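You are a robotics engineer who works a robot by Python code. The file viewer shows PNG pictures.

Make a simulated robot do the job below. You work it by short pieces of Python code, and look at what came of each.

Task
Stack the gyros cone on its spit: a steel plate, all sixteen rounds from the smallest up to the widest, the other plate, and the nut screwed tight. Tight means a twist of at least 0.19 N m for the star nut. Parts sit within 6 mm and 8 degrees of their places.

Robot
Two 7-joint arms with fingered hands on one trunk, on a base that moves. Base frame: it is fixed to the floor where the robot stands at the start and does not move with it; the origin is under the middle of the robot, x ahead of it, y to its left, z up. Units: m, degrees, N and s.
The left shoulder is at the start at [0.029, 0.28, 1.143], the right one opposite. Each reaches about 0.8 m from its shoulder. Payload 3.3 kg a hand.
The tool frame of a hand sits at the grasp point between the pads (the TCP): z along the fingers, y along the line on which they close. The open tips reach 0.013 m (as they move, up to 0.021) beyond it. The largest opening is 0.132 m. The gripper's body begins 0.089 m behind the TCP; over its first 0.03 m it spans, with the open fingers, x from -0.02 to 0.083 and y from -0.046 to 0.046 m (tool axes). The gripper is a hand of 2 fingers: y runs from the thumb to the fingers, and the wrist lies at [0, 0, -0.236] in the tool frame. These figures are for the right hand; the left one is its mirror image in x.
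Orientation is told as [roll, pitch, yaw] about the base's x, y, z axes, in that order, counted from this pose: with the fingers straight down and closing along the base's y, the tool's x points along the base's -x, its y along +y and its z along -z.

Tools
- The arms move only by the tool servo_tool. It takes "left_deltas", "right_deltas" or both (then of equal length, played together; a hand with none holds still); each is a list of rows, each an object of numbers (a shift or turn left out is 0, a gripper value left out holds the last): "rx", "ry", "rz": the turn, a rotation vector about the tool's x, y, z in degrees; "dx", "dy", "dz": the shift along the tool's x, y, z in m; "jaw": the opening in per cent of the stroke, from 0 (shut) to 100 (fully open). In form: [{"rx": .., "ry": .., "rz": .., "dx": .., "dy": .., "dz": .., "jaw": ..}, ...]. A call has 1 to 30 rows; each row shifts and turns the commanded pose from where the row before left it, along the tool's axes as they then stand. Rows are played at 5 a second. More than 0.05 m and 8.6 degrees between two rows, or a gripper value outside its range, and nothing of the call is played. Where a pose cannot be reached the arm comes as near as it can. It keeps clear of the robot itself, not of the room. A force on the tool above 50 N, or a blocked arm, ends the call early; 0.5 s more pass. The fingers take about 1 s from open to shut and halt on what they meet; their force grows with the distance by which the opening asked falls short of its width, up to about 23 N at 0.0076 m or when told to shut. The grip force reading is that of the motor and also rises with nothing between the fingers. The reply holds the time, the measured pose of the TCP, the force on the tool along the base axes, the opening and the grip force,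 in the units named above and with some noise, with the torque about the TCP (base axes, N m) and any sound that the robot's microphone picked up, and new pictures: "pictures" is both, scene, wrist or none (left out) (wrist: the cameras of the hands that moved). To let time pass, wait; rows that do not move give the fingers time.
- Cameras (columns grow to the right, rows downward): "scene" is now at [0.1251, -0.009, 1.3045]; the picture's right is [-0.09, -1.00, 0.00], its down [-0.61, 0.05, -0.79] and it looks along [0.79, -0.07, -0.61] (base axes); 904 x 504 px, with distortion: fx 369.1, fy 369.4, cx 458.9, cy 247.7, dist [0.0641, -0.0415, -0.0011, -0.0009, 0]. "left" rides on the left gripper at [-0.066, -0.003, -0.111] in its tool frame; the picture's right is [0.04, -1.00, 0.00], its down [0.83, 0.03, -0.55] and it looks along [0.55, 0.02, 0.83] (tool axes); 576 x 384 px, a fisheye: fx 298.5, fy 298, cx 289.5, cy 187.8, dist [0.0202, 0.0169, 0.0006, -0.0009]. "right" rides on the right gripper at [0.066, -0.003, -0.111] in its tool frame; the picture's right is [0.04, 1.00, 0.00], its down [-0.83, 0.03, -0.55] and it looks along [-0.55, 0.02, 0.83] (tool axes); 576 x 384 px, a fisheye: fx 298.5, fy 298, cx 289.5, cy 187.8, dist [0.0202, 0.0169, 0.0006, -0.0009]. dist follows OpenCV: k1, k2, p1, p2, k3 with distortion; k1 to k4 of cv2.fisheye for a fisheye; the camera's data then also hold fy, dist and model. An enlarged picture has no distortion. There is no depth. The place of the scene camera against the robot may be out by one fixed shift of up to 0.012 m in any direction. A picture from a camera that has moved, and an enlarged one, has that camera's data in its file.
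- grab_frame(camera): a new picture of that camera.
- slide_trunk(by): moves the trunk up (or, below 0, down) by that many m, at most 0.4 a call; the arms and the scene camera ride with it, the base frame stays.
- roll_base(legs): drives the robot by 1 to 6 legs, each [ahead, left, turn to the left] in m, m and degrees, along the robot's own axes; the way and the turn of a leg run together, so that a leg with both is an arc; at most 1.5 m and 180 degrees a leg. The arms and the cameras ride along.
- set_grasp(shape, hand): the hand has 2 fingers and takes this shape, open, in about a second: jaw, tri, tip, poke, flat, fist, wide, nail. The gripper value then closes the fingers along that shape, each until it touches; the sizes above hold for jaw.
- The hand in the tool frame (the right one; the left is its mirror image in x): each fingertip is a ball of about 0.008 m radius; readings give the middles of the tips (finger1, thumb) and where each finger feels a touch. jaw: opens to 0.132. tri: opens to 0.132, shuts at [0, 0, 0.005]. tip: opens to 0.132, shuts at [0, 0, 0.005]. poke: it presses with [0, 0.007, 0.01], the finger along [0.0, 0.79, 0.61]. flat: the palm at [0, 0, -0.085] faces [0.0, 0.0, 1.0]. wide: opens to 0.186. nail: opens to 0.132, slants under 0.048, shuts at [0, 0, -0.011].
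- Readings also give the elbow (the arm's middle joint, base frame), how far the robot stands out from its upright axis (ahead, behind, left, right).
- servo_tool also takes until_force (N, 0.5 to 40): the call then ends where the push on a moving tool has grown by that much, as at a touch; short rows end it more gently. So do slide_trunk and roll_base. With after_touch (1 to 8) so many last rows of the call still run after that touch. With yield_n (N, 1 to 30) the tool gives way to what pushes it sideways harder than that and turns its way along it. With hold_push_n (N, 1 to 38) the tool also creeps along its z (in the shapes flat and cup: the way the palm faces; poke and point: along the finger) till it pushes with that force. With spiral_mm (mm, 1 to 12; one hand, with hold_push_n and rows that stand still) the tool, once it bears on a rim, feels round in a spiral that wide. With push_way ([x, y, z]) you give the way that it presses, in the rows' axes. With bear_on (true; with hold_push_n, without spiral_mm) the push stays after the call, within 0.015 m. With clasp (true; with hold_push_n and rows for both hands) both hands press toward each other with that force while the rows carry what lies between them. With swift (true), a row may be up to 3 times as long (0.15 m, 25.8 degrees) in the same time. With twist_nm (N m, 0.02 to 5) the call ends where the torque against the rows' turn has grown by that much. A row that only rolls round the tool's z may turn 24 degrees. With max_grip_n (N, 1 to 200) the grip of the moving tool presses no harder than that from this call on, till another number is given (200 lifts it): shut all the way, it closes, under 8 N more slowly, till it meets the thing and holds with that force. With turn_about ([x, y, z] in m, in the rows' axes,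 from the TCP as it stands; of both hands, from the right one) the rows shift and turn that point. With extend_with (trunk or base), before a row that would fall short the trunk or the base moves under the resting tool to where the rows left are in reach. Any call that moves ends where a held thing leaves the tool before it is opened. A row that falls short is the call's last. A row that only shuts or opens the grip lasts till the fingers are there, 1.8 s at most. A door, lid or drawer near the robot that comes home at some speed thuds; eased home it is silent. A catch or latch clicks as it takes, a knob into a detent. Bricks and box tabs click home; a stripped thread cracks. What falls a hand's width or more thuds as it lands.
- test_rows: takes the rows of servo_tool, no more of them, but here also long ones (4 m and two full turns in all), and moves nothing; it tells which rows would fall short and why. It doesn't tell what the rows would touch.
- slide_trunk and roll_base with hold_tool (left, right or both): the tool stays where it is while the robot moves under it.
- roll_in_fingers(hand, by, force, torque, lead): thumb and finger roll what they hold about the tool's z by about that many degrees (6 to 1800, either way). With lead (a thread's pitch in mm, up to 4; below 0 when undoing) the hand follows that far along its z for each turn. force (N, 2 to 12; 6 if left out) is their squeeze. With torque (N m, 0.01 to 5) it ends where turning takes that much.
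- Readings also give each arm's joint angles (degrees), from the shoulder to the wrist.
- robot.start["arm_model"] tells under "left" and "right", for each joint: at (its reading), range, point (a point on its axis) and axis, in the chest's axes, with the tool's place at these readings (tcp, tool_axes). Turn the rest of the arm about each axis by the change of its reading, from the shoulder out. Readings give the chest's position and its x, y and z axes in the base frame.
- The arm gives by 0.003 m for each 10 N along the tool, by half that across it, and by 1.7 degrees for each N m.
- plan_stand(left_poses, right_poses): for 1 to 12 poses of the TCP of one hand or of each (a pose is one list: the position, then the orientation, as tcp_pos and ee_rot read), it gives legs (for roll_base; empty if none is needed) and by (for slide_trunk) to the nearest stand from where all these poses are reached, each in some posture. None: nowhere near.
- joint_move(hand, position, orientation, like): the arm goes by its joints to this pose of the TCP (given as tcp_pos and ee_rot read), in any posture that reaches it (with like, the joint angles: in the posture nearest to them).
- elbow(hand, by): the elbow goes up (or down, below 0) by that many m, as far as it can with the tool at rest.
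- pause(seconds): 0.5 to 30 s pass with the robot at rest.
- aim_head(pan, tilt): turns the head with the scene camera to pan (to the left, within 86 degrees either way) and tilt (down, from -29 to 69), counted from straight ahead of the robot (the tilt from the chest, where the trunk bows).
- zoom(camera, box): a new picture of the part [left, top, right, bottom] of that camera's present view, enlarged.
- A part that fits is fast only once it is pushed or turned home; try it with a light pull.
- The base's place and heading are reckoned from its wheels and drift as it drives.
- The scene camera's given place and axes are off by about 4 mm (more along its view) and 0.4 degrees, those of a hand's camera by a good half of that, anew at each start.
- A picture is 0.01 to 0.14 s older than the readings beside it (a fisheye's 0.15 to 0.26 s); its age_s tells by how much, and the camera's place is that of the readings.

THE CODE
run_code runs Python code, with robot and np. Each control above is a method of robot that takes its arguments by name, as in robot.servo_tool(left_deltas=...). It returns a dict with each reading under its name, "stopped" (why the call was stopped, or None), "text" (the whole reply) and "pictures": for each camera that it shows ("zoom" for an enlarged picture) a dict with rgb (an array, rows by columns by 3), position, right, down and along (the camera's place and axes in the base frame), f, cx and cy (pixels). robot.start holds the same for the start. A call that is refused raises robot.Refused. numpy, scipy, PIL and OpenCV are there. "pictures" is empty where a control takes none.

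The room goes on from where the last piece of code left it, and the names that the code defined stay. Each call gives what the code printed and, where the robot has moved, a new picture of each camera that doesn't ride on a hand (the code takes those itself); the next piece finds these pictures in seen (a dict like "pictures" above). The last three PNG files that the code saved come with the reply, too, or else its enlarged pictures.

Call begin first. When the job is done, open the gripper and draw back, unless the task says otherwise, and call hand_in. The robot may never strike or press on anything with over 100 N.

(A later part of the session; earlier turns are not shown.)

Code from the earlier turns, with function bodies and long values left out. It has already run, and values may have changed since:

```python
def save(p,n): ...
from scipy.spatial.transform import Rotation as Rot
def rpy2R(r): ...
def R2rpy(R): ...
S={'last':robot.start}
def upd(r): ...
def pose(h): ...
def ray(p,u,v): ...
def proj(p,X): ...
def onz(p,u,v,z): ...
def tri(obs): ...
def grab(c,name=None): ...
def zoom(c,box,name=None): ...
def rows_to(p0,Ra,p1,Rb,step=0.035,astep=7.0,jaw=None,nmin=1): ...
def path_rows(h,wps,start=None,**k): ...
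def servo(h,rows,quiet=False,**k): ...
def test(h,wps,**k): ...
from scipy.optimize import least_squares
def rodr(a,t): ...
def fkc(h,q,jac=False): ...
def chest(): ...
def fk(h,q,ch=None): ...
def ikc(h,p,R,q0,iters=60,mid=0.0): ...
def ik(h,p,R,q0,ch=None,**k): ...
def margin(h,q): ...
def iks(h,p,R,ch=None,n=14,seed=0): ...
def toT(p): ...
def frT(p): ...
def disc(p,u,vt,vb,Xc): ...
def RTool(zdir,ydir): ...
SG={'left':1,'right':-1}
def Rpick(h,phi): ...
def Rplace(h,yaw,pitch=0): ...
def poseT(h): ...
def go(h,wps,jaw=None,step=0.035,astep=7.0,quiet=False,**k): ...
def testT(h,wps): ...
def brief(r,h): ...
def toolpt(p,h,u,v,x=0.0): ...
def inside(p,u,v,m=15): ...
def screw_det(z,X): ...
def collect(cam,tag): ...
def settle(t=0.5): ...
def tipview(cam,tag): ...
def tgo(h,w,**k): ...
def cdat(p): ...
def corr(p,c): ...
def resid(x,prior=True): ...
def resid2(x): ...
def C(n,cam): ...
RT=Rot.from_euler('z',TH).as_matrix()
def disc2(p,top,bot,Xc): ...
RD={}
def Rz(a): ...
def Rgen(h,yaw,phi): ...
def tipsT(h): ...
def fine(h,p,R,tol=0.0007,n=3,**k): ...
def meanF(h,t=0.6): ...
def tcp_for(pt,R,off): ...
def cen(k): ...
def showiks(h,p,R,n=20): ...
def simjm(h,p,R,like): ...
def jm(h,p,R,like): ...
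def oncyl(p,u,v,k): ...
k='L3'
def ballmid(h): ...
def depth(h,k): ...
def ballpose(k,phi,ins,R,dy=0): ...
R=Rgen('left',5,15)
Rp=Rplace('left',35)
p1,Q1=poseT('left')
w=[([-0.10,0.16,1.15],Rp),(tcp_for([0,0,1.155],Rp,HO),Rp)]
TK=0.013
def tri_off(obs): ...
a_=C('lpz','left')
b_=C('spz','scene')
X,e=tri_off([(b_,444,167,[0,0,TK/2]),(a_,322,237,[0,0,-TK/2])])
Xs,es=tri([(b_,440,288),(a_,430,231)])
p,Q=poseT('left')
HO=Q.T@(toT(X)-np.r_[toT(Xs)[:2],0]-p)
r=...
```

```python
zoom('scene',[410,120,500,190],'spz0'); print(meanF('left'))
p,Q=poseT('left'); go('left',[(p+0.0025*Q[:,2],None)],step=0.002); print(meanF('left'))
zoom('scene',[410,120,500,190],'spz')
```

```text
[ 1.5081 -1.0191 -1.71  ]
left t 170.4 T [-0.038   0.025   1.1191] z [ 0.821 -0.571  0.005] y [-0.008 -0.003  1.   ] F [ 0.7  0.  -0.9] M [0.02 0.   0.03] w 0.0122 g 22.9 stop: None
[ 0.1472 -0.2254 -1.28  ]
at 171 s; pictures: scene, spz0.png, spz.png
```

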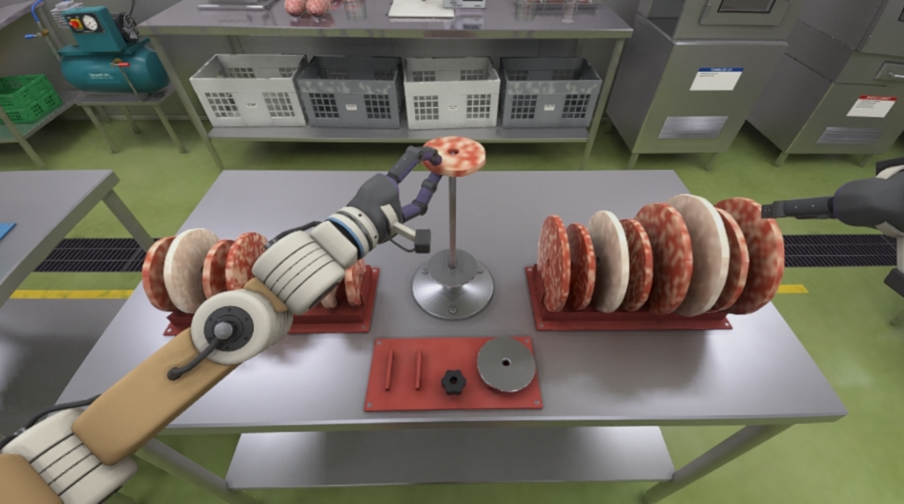

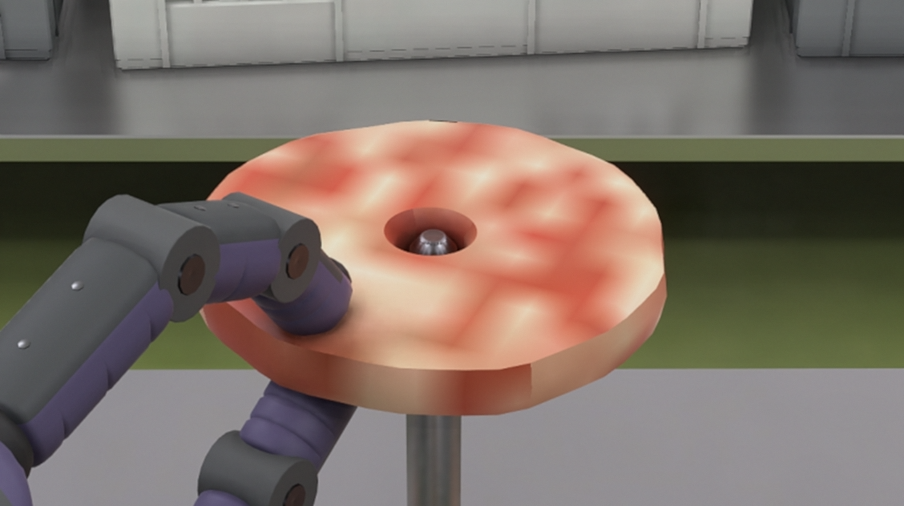

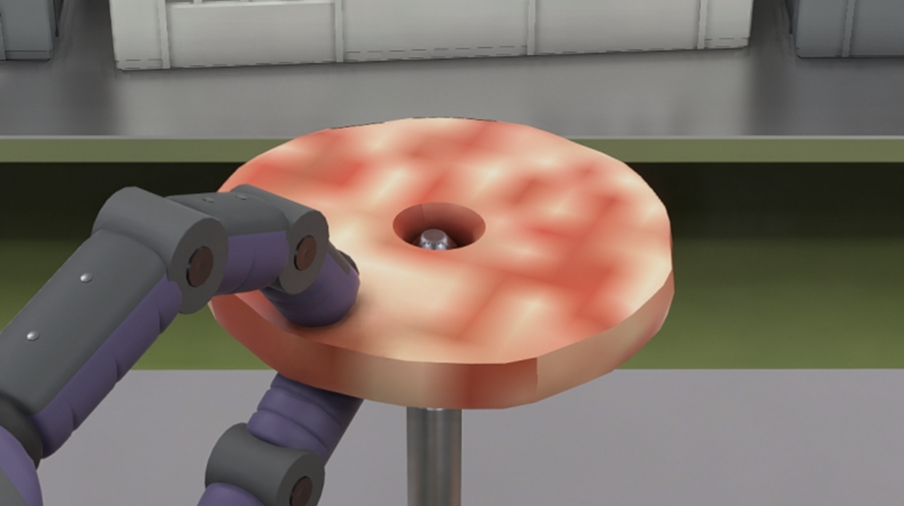

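```python
def slide(h,xy,R,zend,uf=4,step=0.005,maxtry=6):
    xy=np.array(xy,float); tries=0
    while True:
        p,Q=poseT(h)
        if p[2]<=zend+0.002: return xy,True
        z=max(zend,p[2]-28*step)
        rows=path_rows(h,[(frT([xy[0],xy[1],max(z,p[2]-step)]),R),(frT([xy[0],xy[1],z]),R)],step=step*1.02,astep=3)
        r=upd(robot.servo_tool(**{h+'_deltas':rows[:30]},until_force=uf))
        F=np.array(r[h+'_ft_force'])@RT; p,Q=poseT(h)
        print('  slide',p,F.round(1),'stop' if r['stopped'] else '')
        if r['stopped'] or np.hypot(*F[:2])>1.5:
            F=meanF(h,0.5); fl=np.hypot(*F[:2]); print('     mean',F.round(1))
            if fl>0.7: xy=p[:2]+F[:2]/fl*min(0.0015,0.0005+0.0003*fl)
            if r['stopped']:
                tries+=1
                if tries>=maxtry or fl<=0.7: return xy,False
xy,ok=slide('left',[-0.0375,0.0263],Rp,0.925); print(xy,ok,S['last']['left_joint angles'])
zoom('left',[170,40,410,280],'lpz'); zoom('scene',[380,190,530,310],'spz')
```

```text
slide [-0.0382  0.0266  0.9788] [ 1.5 -0.3 -1.1] 
     mean [ 1.4 -0.4 -1. ]
  slide [-0.0371  0.0273  0.9254] [ 0.  0. -1.] 
[-0.0373  0.0263] True [23.3, 9.8, -49.8, 68.7, 11.1, 8.6, 25.3]
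at 181 s; pictures: scene, lpz.png, spz.png
```

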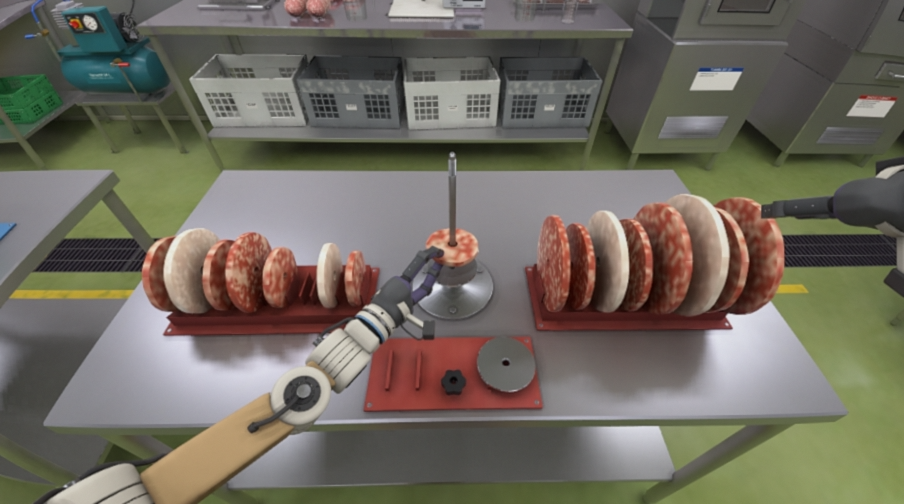

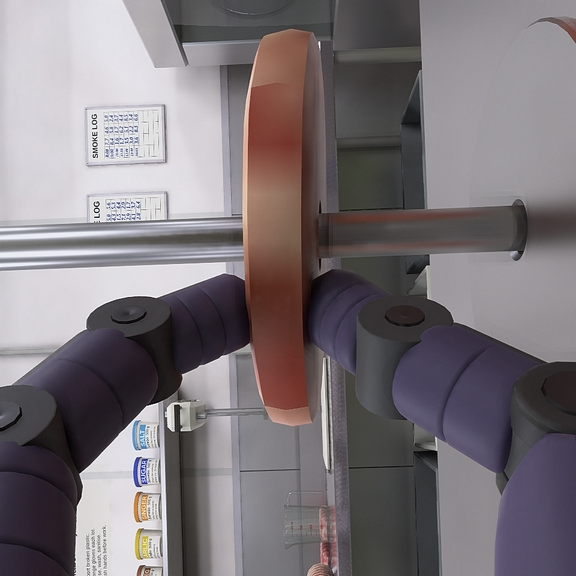

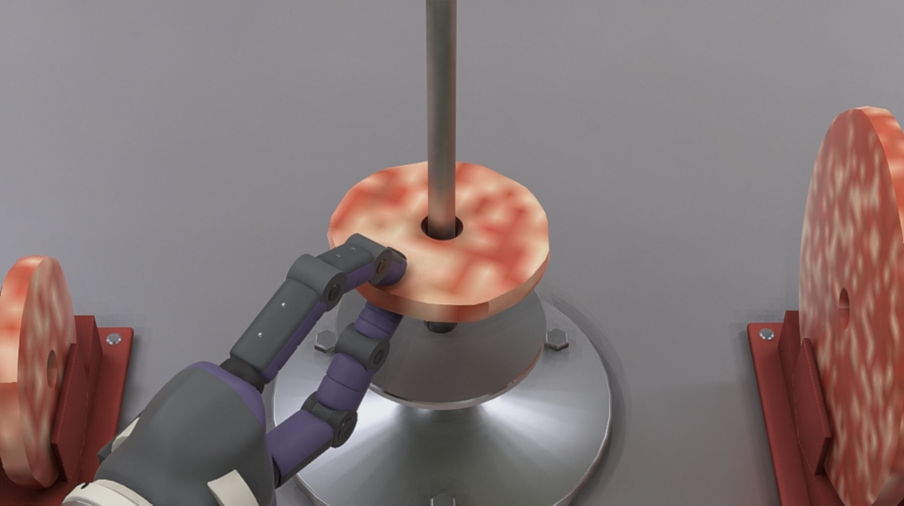

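```python
r=go('left',[([xy[0],xy[1],0.885],Rp)],step=0.002,until_force=2); print(r.get('left_touch'))
p,Q=poseT('left'); go('left',[(p+[0,0,0.005],None)])
r=servo('left',[{'jaw':8},{'jaw':11},{'jaw':13},{'jaw':14},{'jaw':14}]); print(r.get('left_touch'))
zoom('left',[170,40,410,280],'lpz0')
p,Q=poseT('left'); r=go('left',[(p-0.035*Q[:,2],None)],step=0.003,until_force=6); print(r['text'][-200:])
zoom('left',[170,40,410,280],'lpz'); zoom('scene',[380,190,530,310],'spz')
```

```text
left t 182.0 T [-0.0368  0.0265  0.9217] z [ 0.816 -0.578 -0.   ] y [ 0. -0.  1.] F [ 0.2  0.5 -0.7] M [ 0.    0.05 -0.02] w 0.0116 g 23.1 stop: stopped in row 4 (left hand): the force on the tool changed by as much as was asked; the commanded pose now lies on the row's line, as far along as the tool got
[[0.0003, 0.007, 0.0047], [0.0001, -0.0063, 0.0042]]
left t 182.6 T [-0.0369  0.0268  0.9271] z [ 0.816 -0.578 -0.   ] y [ 0. -0.  1.] F [ 3.4 -2.3 -2.3] M [0.03 0.04 0.  ] w 0.0118 g 23.0 stop: None
left t 184.4 T [-0.0372  0.0263  0.9275] z [ 0.816 -0.578  0.002] y [-0.001  0.001  1.   ] F [ 0.1 -0.3 -0.8] M [-0.03 -0.02 -0.01] w 0.0191 g 0.0 stop: None
[None, [0.0012, -0.0078, 0.006]]
left t 187.3 T [-0.0634  0.0486  0.9276] z [ 0.816 -0.578  0.002] y [-0.001  0.001  1.   ] F [ 0.3  0.4 -0.4] M [-0.03  0.04  0.03] w 0.0192 g 0.1 stop: None

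stands out: [0.55, 0.294, 0.409, 0.627]
chest position: [0.372, -0.2386, 1.2643]
chest axes: [[0.91, 0.4143, -0.014], [-0.4144, 0.9101, 0.0014], [0.0134, 0.0046, 0.9999]]
head pan, tilt: [-0.1, 45.1]
at 187 s; pictures: scene, lpz0.png, lpz.png, spz.png
```

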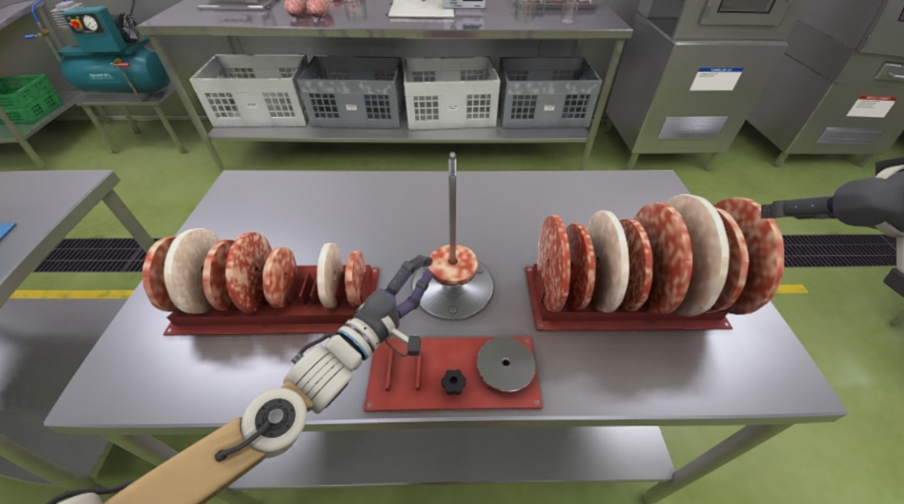

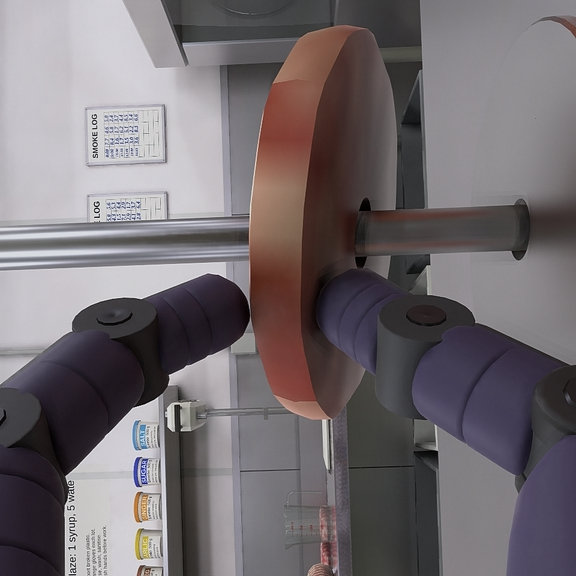

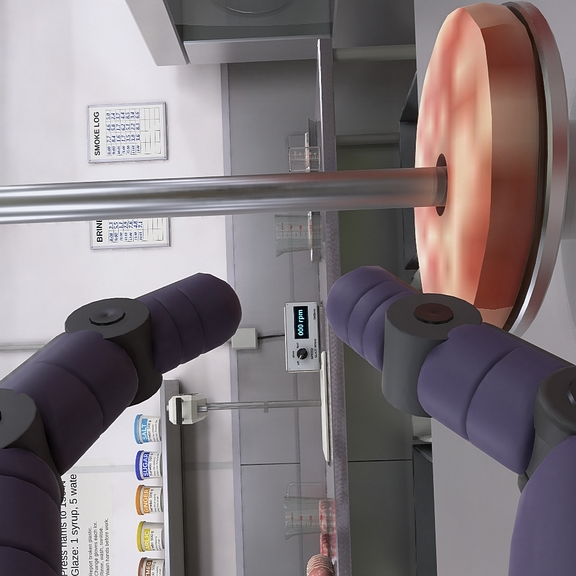

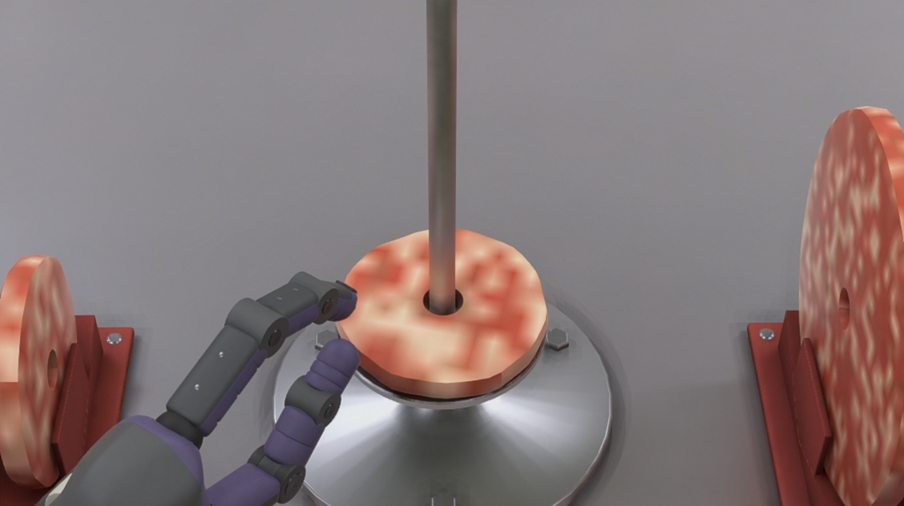

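```python
p,Q=poseT('left'); k='L1'; R=Rgen('left',-8,16)
w=[(p-0.04*Q[:,2]+[0,0,0.04],None),([-0.14,0.15,0.99],Rgen('left',10,16)),(ballpose(k,16,-0.03,R)+[0,0,0.02],R),(ballpose(k,16,-0.02,R),R)]
tgo('left',w,jaw=16); fine('left',ballpose(k,16,-0.02,R),R); print(S['last']['left_joint angles'],tipsT('left'))
r=go('left',[(ballpose(k,16,0.014,R),R)],step=0.003,until_force=2.5)
print('depth',depth('left',k),r.get('left_touch'),tipsT('left'))
r=servo('left',[{'jaw':11},{'jaw':6},{'jaw':0},{'jaw':0}]); print('depth',depth('left',k),r.get('left_touch'),r['left_fingertips'])
zoom('left',[170,60,410,300],'lpz'); zoom('scene',[280,220,420,350],'spz')
```

```text
left t 191.5 T [-0.1098  0.1822  0.8855] z [ 0.951  0.137 -0.276] y [ 0.142 -0.99   0.   ] F [ 0.2  1.  -0.3] M [-0.01  0.05  0.04] w 0.0222 g 0.0 stop: None
left t 193.1 T [-0.103   0.1846  0.8886] z [ 0.953  0.138 -0.27 ] y [ 0.141 -0.99  -0.008] F [-0.5 -0.2  0.1] M [-0.   -0.01  0.04] w 0.0222 g 0.1 stop: None
[9.1, 8.2, -56.9, 89.9, 62.9, -24.9, -82.8] [[-0.0961  0.1661  0.887 ]
 [-0.1025  0.2051  0.8878]]
left t 196.0 T [-0.0722  0.1831  0.879 ] z [ 0.954  0.127 -0.271] y [ 0.132 -0.991  0.   ] F [ 1.2 -0.6 -0.5] M [0.   0.   0.02] w 0.0222 g 0.0 stop: None
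depth 0.011776452838127671 None [[-0.0654  0.1645  0.8776]
 [-0.0714  0.2036  0.878 ]]
left t 197.4 T [-0.072   0.1832  0.8787] z [ 0.954  0.129 -0.272] y [ 0.134 -0.991  0.   ] F [1.1 0.4 0. ] M [ 0.04  0.   -0.03] w 0.0152 g 23.0 stop: None
depth 0.01111061715696686 [[-0.0002, 0.0056, 0.004], [-0.0001, -0.0089, 0.0026]] [[-0.0001, 0.0112, 0.0033], [-0.0014, -0.0132, 0.0031]]
at 197 s; pictures: scene, lpz.png, spz.png
```

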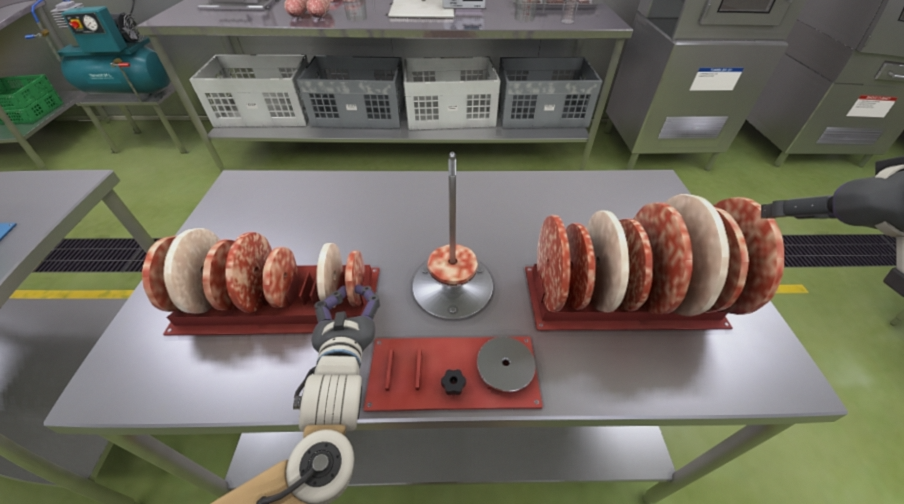

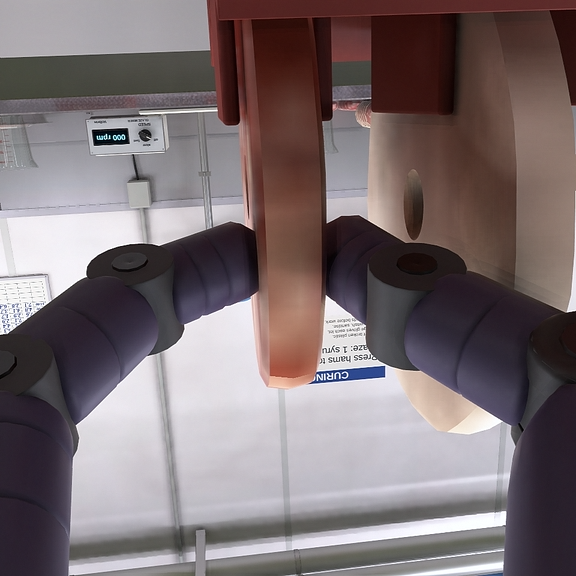

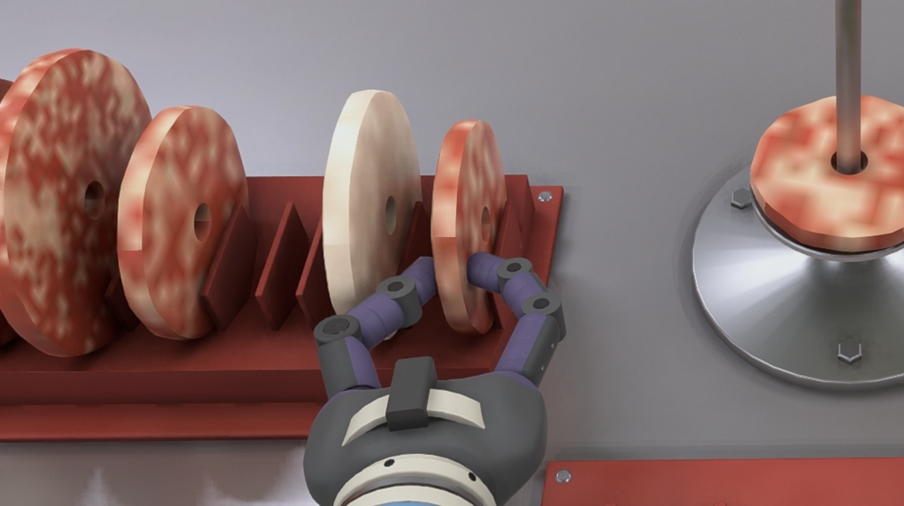

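```python
def meanFT(h,n=6):
    Fs=[];Ms=[]
    for i in range(n):
        r=upd(robot.servo_tool(**{h+'_deltas':[{}]})); Fs.append(r[h+'_ft_force']); Ms.append(r[h+'_ft_torque'])
    return np.mean(Fs,0)@RT,np.mean(Ms,0)@RT
print(meanFT('left'))
for i in range(5):
    r=upd(robot.servo_tool(left_deltas=[{'ry':-1.0}]*3,turn_about=[0,0,0.0035]))
    F,M=meanFT('left',4); print(poseT('left')[1][:,2].round(3),F.round(2),M.round(3),depth('left',k))
    if abs(F).max()>15: break
zoom('scene',[280,220,420,350],'spz')
```

```text
(array([ 0.8061, -0.0524,  0.25  ]), array([ 0.0037,  0.0038, -0.0233]))
[ 0.936  0.122 -0.329] [0.99 0.05 1.68] [ 0.014 -0.034 -0.008] 0.01117099232800816
[ 0.919  0.122 -0.375] [ 1.15 -0.27  2.5 ] [ 0.009 -0.046 -0.035] 0.011203864741927784
[ 0.901  0.123 -0.416] [ 0.05 -0.02  2.78] [ 0.012 -0.08  -0.015] 0.010946610505172927
[ 0.877  0.116 -0.466] [ 0.73 -0.32  2.6 ] [ 0.013 -0.117 -0.02 ] 0.01091275749260845
[ 0.853  0.112 -0.511] [ 0.99 -0.14  2.9 ] [ 0.021 -0.118 -0.008] 0.010812504855498062
at 210 s; pictures: scene, spz.png
```

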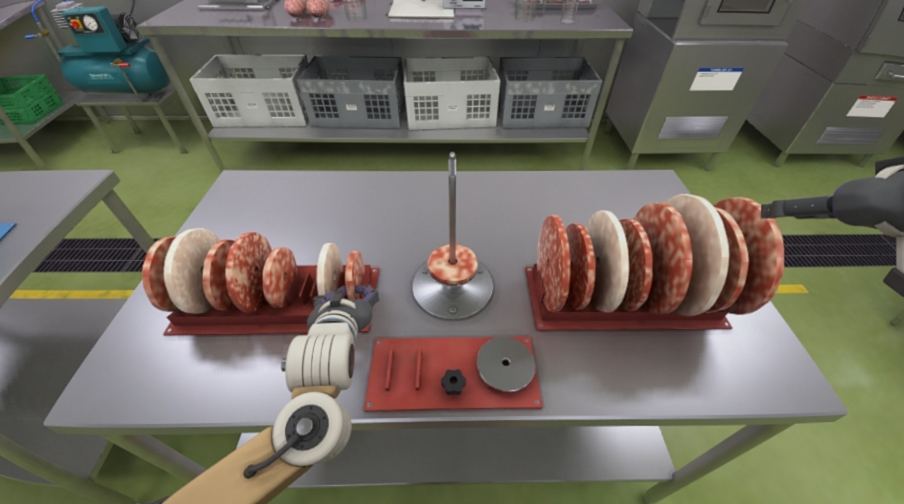

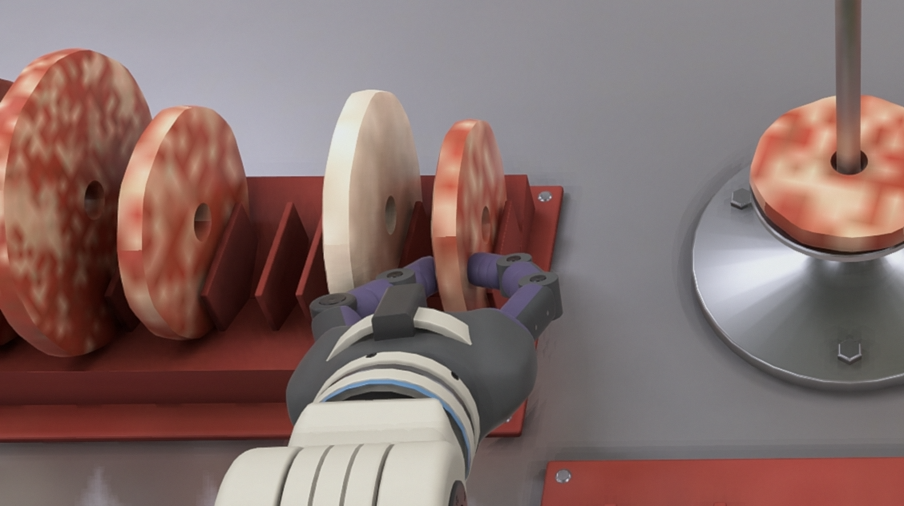

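```python
STACK={'z':0.868+TK,'r':RD['L3']['D']/2,'n':1}
def grip(h,k):
    r=servo(h,[{'jaw':11},{'jaw':6},{'jaw':0},{'jaw':0}]); print('depth',round(depth(h,k),4),r.get(h+'_touch'))
    p,Q=poseT(h); b=ballmid(h); c=cen(k).copy(); c[1]=b[1]
    G.update(k=k,h=h,HO=Q.T@(c-p),N=Q.T@np.array([0,-SG[h],0.]),B=Q.T@(b-p)); print('HO',G['HO'],'N',G['N'])
G={}
def Rlevel(h,yaw,extra=0):
    # hand orientation in which the held round is level
    N=G['N']; pit=np.degrees(np.arctan2(-N[2],N[1])); G['pit']=pit+extra
    return Rplace(h,yaw,pit+extra)
def look(h,r=None):
    grab(h,'lp'); zoom(h,[150,10,430,290],'lpz'); zoom('scene',[352,80,552,200],'spz')
servo('left',[{'jaw':10},{'jaw':15},{'jaw':15}],quiet=True)
R=Rgen('left',-8,20)
go('left',[(ballpose(k,20,0.014,R),R)],step=0.003,astep=3); grip('left',k)
p1,Q1=poseT('left')
tgo('left',[(p1+[0,0,0.05],None),(p1+[-0.02,0,0.13],None)],step=0.012); print(meanF('left'))
Rp=Rlevel('left',35); print(G['pit'])
tgo('left',[([-0.10,0.13,1.15],Rp),(tcp_for([0,0,1.155],Rp,G['HO']),Rp)],step=0.02,astep=5)
fine('left',tcp_for([0,0,1.145],Rp,G['HO']),Rp); print(meanF('left'),S['last'].get('left_touch'),S['last']['left_joint angles'])
look('left')
```

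```text
left t 212.7 T [-0.0693  0.184   0.8806] z [ 0.928  0.133 -0.349] y [ 0.142 -0.99  -0.001] F [ 0.  -0.2  0.6] M [-0.   -0.01  0.01] w 0.0188 g 0.0 stop: None
left t 213.9 T [-0.069   0.184   0.8806] z [ 0.928  0.132 -0.349] y [ 0.14  -0.99  -0.001] F [0.4 0.2 0.5] M [ 0.    0.03 -0.05] w 0.0153 g 22.8 stop: None
depth 0.0133 [[0.0, 0.0056, 0.0044], [0.0, -0.0081, 0.0022]]
HO [0.0005 0.0039 0.0423] N [-0.0484  0.9901 -0.1318]
left t 216.7 T [-0.0901  0.1841  1.0115] z [ 0.928  0.138 -0.345] y [ 0.147 -0.989  0.   ] F [-0.4  0.4 -1.7] M [-0.    0.01  0.01] w 0.0153 g 22.8 stop: None
[-0.0312 -0.2511 -1.3   ]
7.585371981090627
Traceback (most recent call last):
  File "code50", line 20, in <module>
    tgo('left',[([-0.10,0.13,1.15],Rp),(tcp_for([0,0,1.155],Rp,G['HO']),Rp)],step=0.02,astep=5)
    ~~~^^^^^^^^^^^^^^^^^^^^^^^^^^^^^^^^^^^^^^^^^^^^^^^^^^^^^^^^^^^^^^^^^^^^^^^^^^^^^^^^^^^^^^^^
  File "code21", line 4, in tgo
    if 'every row' not in t: raise RuntimeError(t)
                             ^^^^^^^^^^^^^^^^^^^^^
RuntimeError: left hand would fall short: row 1 (row 1: the arm would meet the robot's body; short by 0.081 m and 48.0 degrees; another posture of the arm reaches the last pose; with extend_with the robot looks for a place from which the rows are in reach)
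left fingertips at the last pose, as now bent (base frame): [[0.873, 0.012, 1.167], [0.87, 0.012, 1.143]]
at 217 s; pictures: scene
```

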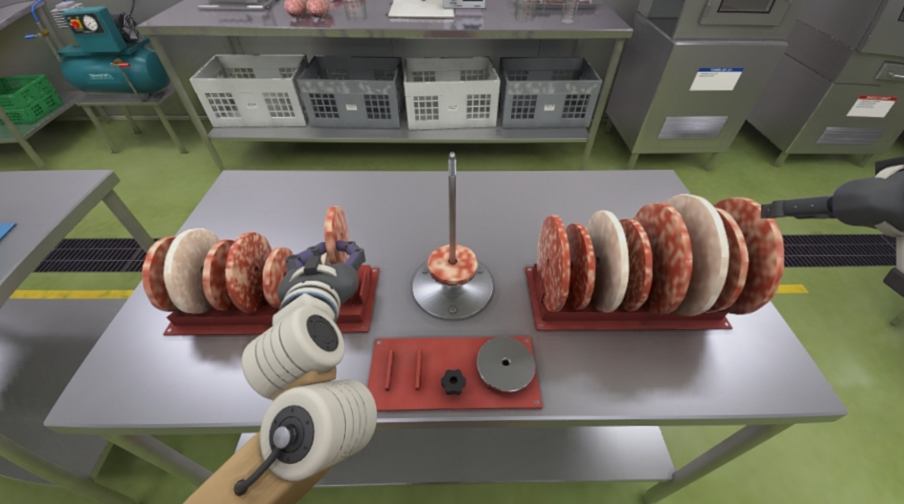

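```python
print(S['last']['left_joint angles'])
def firstok(h,cands):
    for i,w in enumerate(cands):
        t=testT(h,w)
        if 'every row' in t: print('path',i); return w
        print(i,t[:160])
    raise RuntimeError('no path')
hov=(tcp_for([0,0,1.155],Rp,G['HO']),Rp)
c1=[([-0.10,0.20,1.03],Rplace('left',30,0)),([-0.10,0.13,1.15],Rp),hov]
c2=[([-0.08,0.24,1.03],Rgen('left',20,5)),([-0.08,0.20,1.06],Rplace('left',30,0)),([-0.08,0.13,1.15],Rp),hov]
w=firstok('left',[c1,c2])
go('left',w,step=0.02,astep=5)
fine('left',tcp_for([0,0,1.145],Rp,G['HO']),Rp); print(meanF('left'),S['last'].get('left_touch'),S['last']['left_joint angles'])
look('left')
```

```text
[15.2, -1.5, -48.0, 113.1, 77.1, -42.7, -122.0]
path 0
left t 225.0 T [-0.0353  0.0242  1.1559] z [ 0.809 -0.574 -0.131] y [ 0.109 -0.073  0.991] F [-0.6 -0.1 -1. ] M [0.02 0.06 0.05] w 0.0153 g 22.5 stop: None
left t 227.0 T [-0.0351  0.0238  1.1473] z [ 0.815 -0.565 -0.131] y [ 0.106 -0.076  0.991] F [ 0.1  0.  -1.4] M [ 0.05  0.03 -0.01] w 0.0153 g 22.9 stop: None
[-0.2619 -0.1077 -1.42  ] [[-0.0002, 0.0064, 0.003], [0.0006, -0.0067, 0.0029]] [35.0, 10.2, -31.8, 108.3, -18.7, -45.1, 37.3]
at 228 s; pictures: scene, lp.png, lpz.png, spz.png
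```

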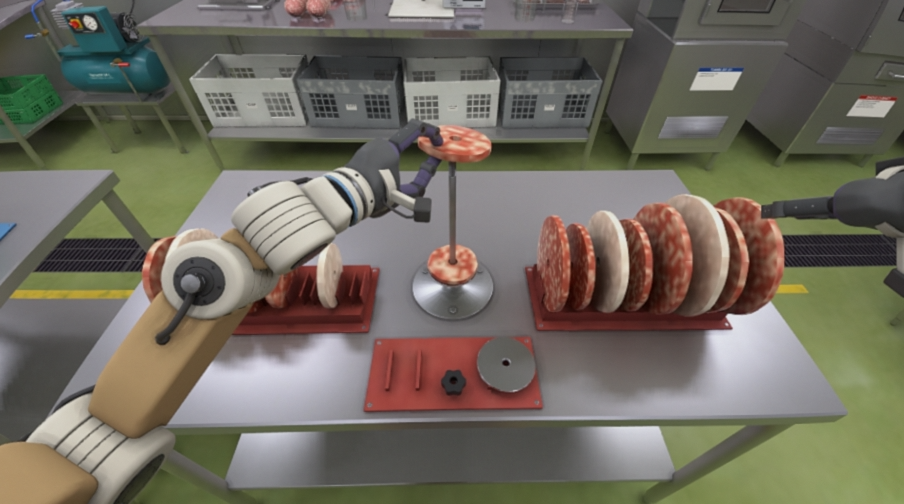

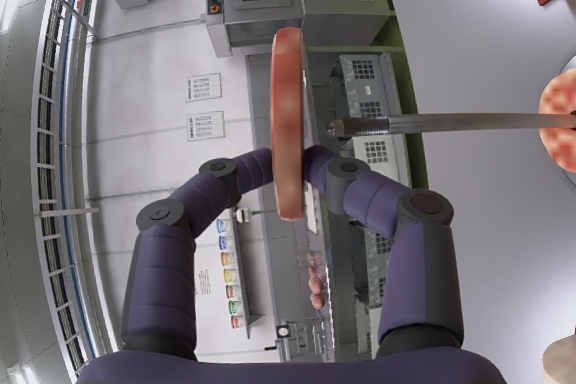

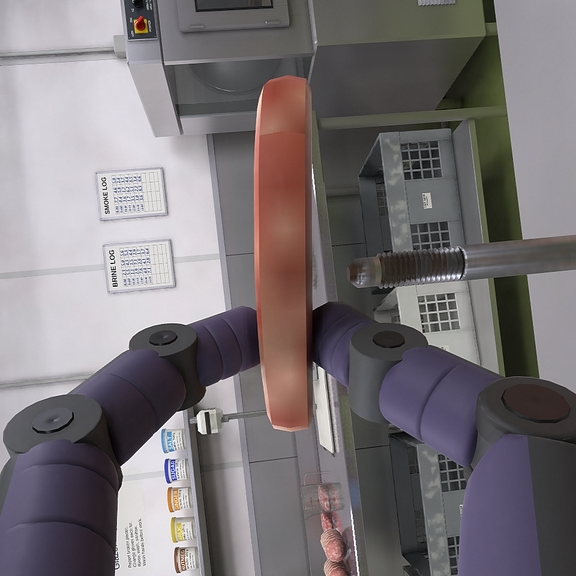

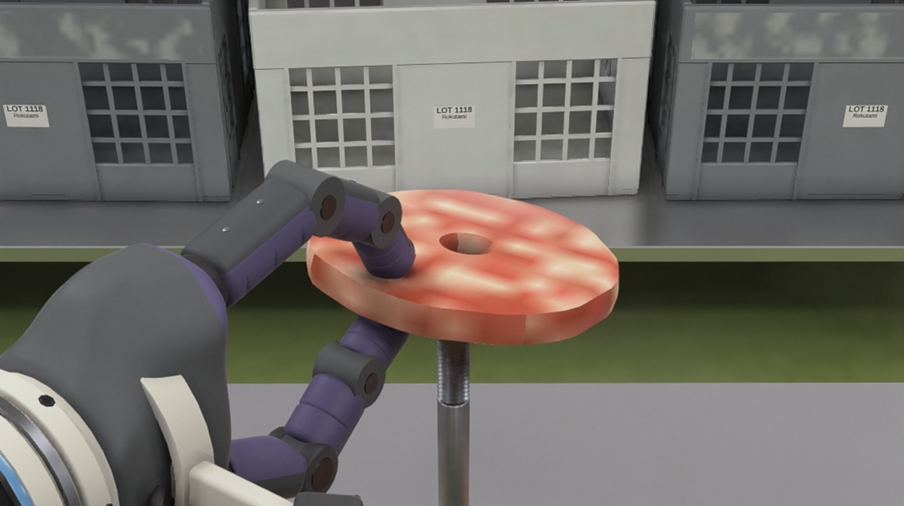

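```python
def fit_held(hole,far,near,sp=None):
    h=G['h'];k=G['k'];r=RD[k]['D']/2; p,Q=poseT(h); B=ballmid(h); Bt=Q.T@(B-p)
    a_=C('lpz',h); b_=C('spz','scene')
    def model(x):
        n=np.array([x[2],1,x[3]]); n/=np.linalg.norm(n)
        c=np.array([x[0],0,x[1]]); c[1]=Bt[1]+x[4]-(n[0]*(c[0]-Bt[0])+n[2]*(c[2]-Bt[2]))/n[1]
        return c,n
    def res(x):
        c,n=model(x); cw=frT(p+Q@c); nw=RT@Q@n; out=[]
        o,d=ray(b_,*hole); out+=list(np.cross(d,cw+nw*TK/2-o)/0.001)
        for px in (far,near):
            if px is None: continue
            o,d=ray(a_,*px); t=(cw-o)@d; X=o+t*d; e=X-cw; hh=e@nw
            out+=[hh/0.0007,(np.linalg.norm(e-hh*nw)-r)/0.0015]
        out+=[x[4]/0.0007,x[2]/0.1]
        return np.array(out)
    s=least_squares(res,[G['HO'][0],G['HO'][2],0,0,0],x_scale=[.001,.001,.02,.02,.001]); c,n=model(s.x)
    print('fit c',c,'was',G['HO'],'tilt down %.1f roll %.1f'%(np.degrees(np.arctan2(n[2],n[1])),np.degrees(np.arctan2(n[0],n[1]))),'res',s.fun.round(1),'centre',p+Q@c)
    if sp is not None:
        o,d=ray(b_,*sp); o=toT(o); d=d@RT; print('spit y by head',(o+d*(-o[0]/d[0]))[1:])
    G.update(HO=c,N=n,B=Bt)
fit_held((466,243),(287,75),(291,431),(453,404))
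```

```text
fit c [-0.0068  0.      0.0392] was [0.0005 0.0039 0.0423] tilt down -2.4 roll -2.6 res [ 0.2 -0.3  0.1  0.2 -0.4  0.4 -0.1  0.3 -0.5] centre [-0.0072 -0.0039  1.1421]
spit y by head [-0.0001  1.079 ]
at 228 s; pictures: none, as the robot has not moved
```

```python
def Rlevel(h,yaw,extra=0):
    R=Rplace(h,yaw,0); n=R@G['N']; ax=np.cross(n,[0,0,1.]); s=np.linalg.norm(ax)
    if s>1e-6: R=Rot.from_rotvec(ax/s*np.arcsin(s)).as_matrix()@R
    return R@Rot.from_euler('x',extra,degrees=True).as_matrix()
def prof(d):
    return float(np.interp(d,[-0.008,-0.004,0,0.006,0.0227,0.046,0.06,0.09],[0.0175,0.0235,0.0255,0.030,0.0425,0.055,0.055,0.052]))
def need_z(e,pit):
    ds=np.linspace(min(e,-0.008),e,20)
    return max(prof(d)-d*np.tan(np.radians(pit)) for d in ds)
def thread(yaw=35,uf=4):
    h=G['h']; Rp=Rlevel(h,yaw); G['Rp']=Rp
    fine(h,tcp_for([0,0,1.136],Rp,G['HO']),Rp)
    xy=tcp_for([0,0,1.1],Rp,G['HO'])
    xy,ok=slide(h,xy[:2],Rp,xy[2]-0.005,uf=uf,step=0.003,maxtry=4); G['xy']=xy
    return ok
def lower(uf=5):
    h=G['h']; Rp=G['Rp']; Q=RT.T@Rp; pit=-np.degrees(np.arcsin(Q[2,2]))
    bd=np.linalg.norm((Q@(G['HO']-G['B']))[:2]); e=STACK['r']-bd
    zb=STACK['z']+need_z(e,pit)+0.003; zt=zb-(Q@np.array([0,0,0.0045]))[2]
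    G.update(e=e,pit=pit,bd=bd); print('e',e,'pit',pit,'z',zt)
    xy,ok=slide(h,G['xy'],Rp,zt,uf=uf,step=0.005); G['xy']=xy
    return ok
def release(uf=7):
    h=G['h']; k=G['k']
    r=servo(h,[{'jaw':7},{'jaw':10},{'jaw':12},{'jaw':14},{'jaw':14}],quiet=True); print('open',r.get(h+'_touch'),(np.array(r[h+'_ft_force'])@RT).round(1))
    p,Q=poseT(h); b=ballmid(h); back=b[:2]/np.linalg.norm(b[:2]); e=STACK['r']-np.linalg.norm(b[:2]); w=[]
    z0=STACK['z']+0.003; dzb=b[2]-p[2]
    for s in np.arange(0.004,e+0.024,0.004):
        z=min(p[2],z0+need_z(max(e-s,-0.008),G['pit'])-dzb)
        w.append((np.r_[p[:2]+back*s,z],None))
    r=go(h,w,step=0.0051,until_force=uf); print(r.get(h+'_touch'))
    if r['stopped']: return False
    p,Q=poseT(h); go(h,[(p+np.r_[back*0.02,0.01],None)],step=0.01,quiet=True)
    STACK.update(z=STACK['z']+TK,r=RD[k]['D']/2,n=STACK['n']+1); print(STACK)
    zoom(h,[150,10,430,290],'lpz'); zc=proj(C(grab('scene'),'scene'),frT([0,0,STACK['z']]))[0]; zoom('scene',[zc[0]-100,zc[1]-60,zc[0]+100,zc[1]+60],'spz')
    return True
print(thread() and lower() and release())
```

```text
left t 229.0 T [-0.0272  0.0294  1.1387] z [ 0.823 -0.566 -0.047] y [0.063 0.009 0.998] F [-0.1  0.6 -0.6] M [0.04 0.01 0.  ] w 0.0153 g 23.4 stop: None
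  slide [-0.0306  0.0271  1.0998] [-1.5  1.6 -1.6] stop
     mean [-1.9  1.9 -2.2]
  slide [-0.0318  0.0273  1.0988] [-0.1  0.8 -0.8] 
  slide [-0.03    0.0287  1.0947] [ 0.6 -0.4 -0.8] 
e 0.012154273523835982 pit 2.40660886331726 z 0.91828463178825
  slide [-0.0329  0.027   0.9549] [-0.1 -0.7 -1.3] 
  slide [-0.0314  0.0274  0.9186] [-0.5  0.1 -1. ] 
open [[-0.0003, 0.0076, 0.0017], [0.0001, -0.0088, 0.0049]] [ 1.  -0.2 -0.5]
left t 247.4 T [-0.0553  0.0496  0.9032] z [ 0.815 -0.578 -0.044] y [0.063 0.013 0.998] F [ 0.1 -0.8  0.2] M [ 0.    0.   -0.04] w 0.0181 g 0.0 stop: None
None
{'z': 0.894, 'r': 0.05281872158967783, 'n': 2}
True
at 248 s; pictures: scene, lpz.png, spz.png
```

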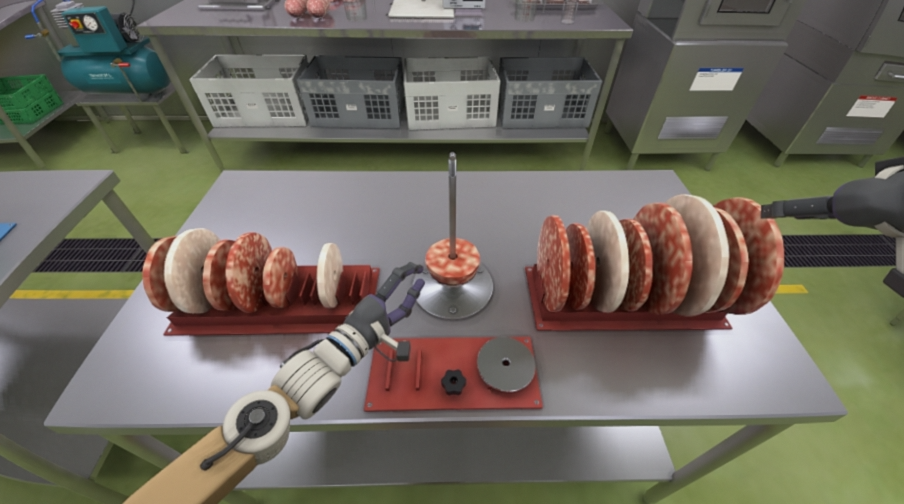

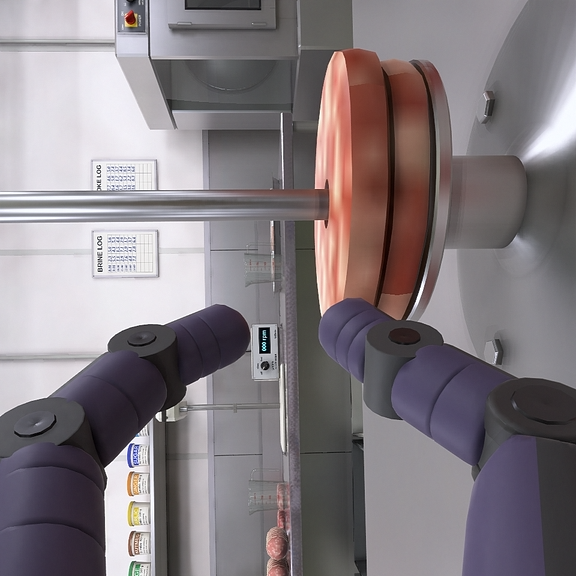

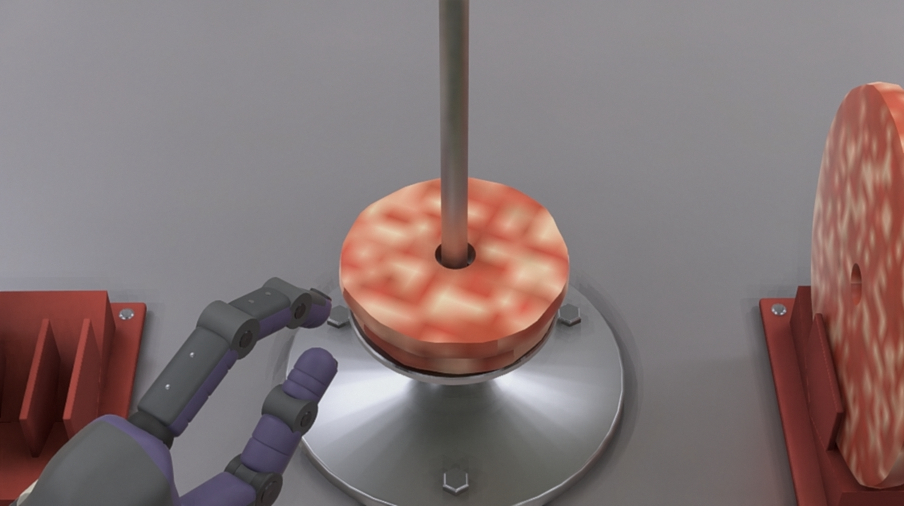

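```python
z_=C('zL3','scene'); b0=toT(onz(z_,450,431,0.804)); o,d=ray(z_,450,402); o=toT(o); d=d@RT; print('trough front',b0,o+d*(b0[0]-o[0])/d[0])
k='L4'
for phi in (65,72,80):
    R=Rplace('left',0,phi); a=(RT.T@R)[:,2]; g=cen(k)-0.005*a
    print(phi); showiks('left',g,R,n=10)
    w=[([-0.14,0.16,0.98],Rplace('left',20,20)),(g-0.11*a,R),(g,R),(g+[0,0,0.13],R)]
    print(testT('left',w)[:300])
for z in (1.15,0.90): showiks('left',[0,0,z],Rgen('left',35,0),n=10)
```

```text
trough front [-0.0897  0.3573  0.804 ] [-0.0897  0.3476  0.8317]
65
    [ 37.  10.   4.  70. -49. -78.  43.] m 33.0 [-0.38  0.34  1.05]
    [ 68.  35. -73.  66. -61. -29. 109.] m 23.0 [-0.33  0.43  1.17]
    [ 41.  17.  -7.  66. -62. -69.  63.] m 22.0 [-0.37  0.37  1.07]
    [ 36.  -4.   6.  73.  39. -81. -42.] m 19.0 [-0.38  0.27  1.04]
every row is in reach
left fingertips at the last pose, as now bent (base frame): [[0.759, 0.292, 1.006], [0.731, 0.278, 0.991]]
72
    [ 39.   4.   7.  67. -16. -88.   9.] m 27.0 [-0.37  0.31  1.05]
    [ 75.  28. -81.  52. -65. -18. 108.] m 19.0 [-0.31  0.4   1.2 ]
    [ 46.  -4.   5.  58.  52. -82. -53.] m 19.0 [-0.35  0.27  1.08]
    [ 51.  17. -10.  50. -67. -69.  66.] m 17.0 [-0.34  0.37  1.11]
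    [ 63. -16.  46.  47.  72. -48. -95.] m 7.0 [-0.31  0.23  1.15]
every row is in reach
left fingertips at the last pose, as now bent (base frame): [[0.76, 0.292, 1.004], [0.73, 0.277, 0.993]]
80
    [ 58.  12.  -4.  35. -56. -77.  50.] m 28.0 [-0.31  0.35  1.14]
    [ 49.   1.   1.  51.  25. -89. -26.] m 24.0 [-0.33  0.29  1.09]
    [  83.   11. -111.   23.  -64.   15.  109.] m 20.0 [-0.28  0.32  1.22]
    [  83.   -1.  112.   20.   65.   14. -114.] m 18.0 [-0.28  0.31  1.22]
    [ 63.  -6.  17.  30.  60. -70. -64.] m 17.0 [-0.3   0.26  1.15]
every row is in reach
left fingertips at the last pose, as now bent (base frame): [[0.761, 0.292, 1.002], [0.729, 0.277, 0.996]]
    [ 62.  22. -78.  93.  15. -31. -31.] m 45.0 [-0.32  0.37  1.14]
    [ 42.  11. -45.  94.  -2. -29. -55.] m 34.0 [-0.36  0.32  1.06]
    [ 37.  -3. -63.  34.  23.  21. -48.] m 20.0 [-0.39  0.25  1.04]
    [ 31.  -6. -33.  38.  -3.  23. -79.] m 17.0 [-0.41  0.24  1.03]
at 248 s; pictures: scene
```

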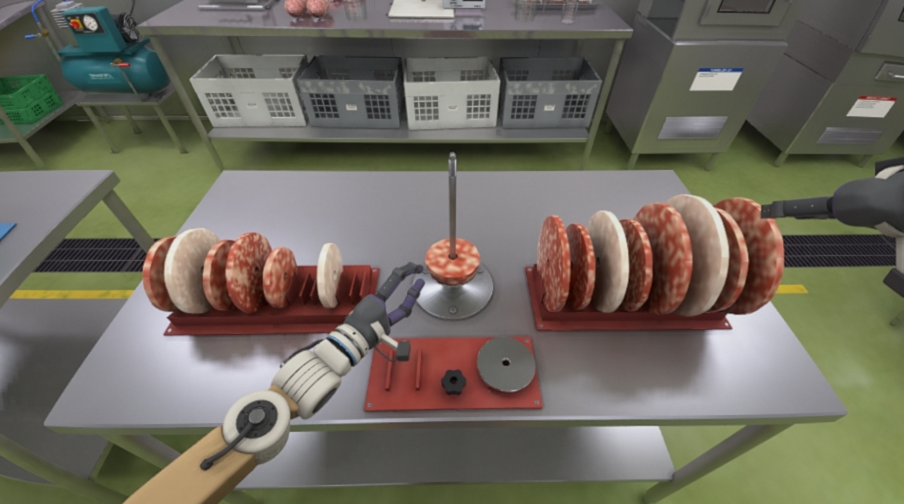

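```python
phi=75; R=Rplace('left',0,phi); a=(RT.T@R)[:,2]; g=cen(k)-0.005*a
tgo('left',[([-0.14,0.16,0.98],Rplace('left',20,20)),(g-0.12*a,R)])
tgo('left',[(g-0.06*a,R)],jaw=100,step=0.012); fine('left',g-0.06*a,R); print(S['last']['left_joint angles'],tipsT('left'))
grab('left','lp'); zoom('scene',[220,200,400,330],'spz')
```

```text
left t 252.2 T [-0.0602  0.3243  0.9883] z [ 0.255 -0.006 -0.967] y [0.967 0.005 0.255] F [ 0.2 -0.8 -0.1] M [0.02 0.01 0.01] w 0.0192 g 0.1 stop: None
left t 253.7 T [-0.0455  0.3223  0.9341] z [ 0.259  0.007 -0.966] y [ 0.966 -0.     0.259] F [-0.6 -0.5  0.9] M [-0.01 -0.03  0.  ] w 0.1313 g 0.1 stop: None
left t 255.2 T [-0.0464  0.3217  0.934 ] z [ 0.257  0.    -0.966] y [0.966 0.001 0.257] F [ 0.4 -1.1 -0.5] M [ 0.04 -0.02  0.  ] w 0.1312 g 0.1 stop: None
[90.3, 31.3, -97.7, 64.6, -70.3, -5.5, 124.4] [[ 0.026   0.3218  0.9481]
 [-0.117   0.322   0.9102]]
at 255 s; pictures: scene, lp.png, spz.png
```

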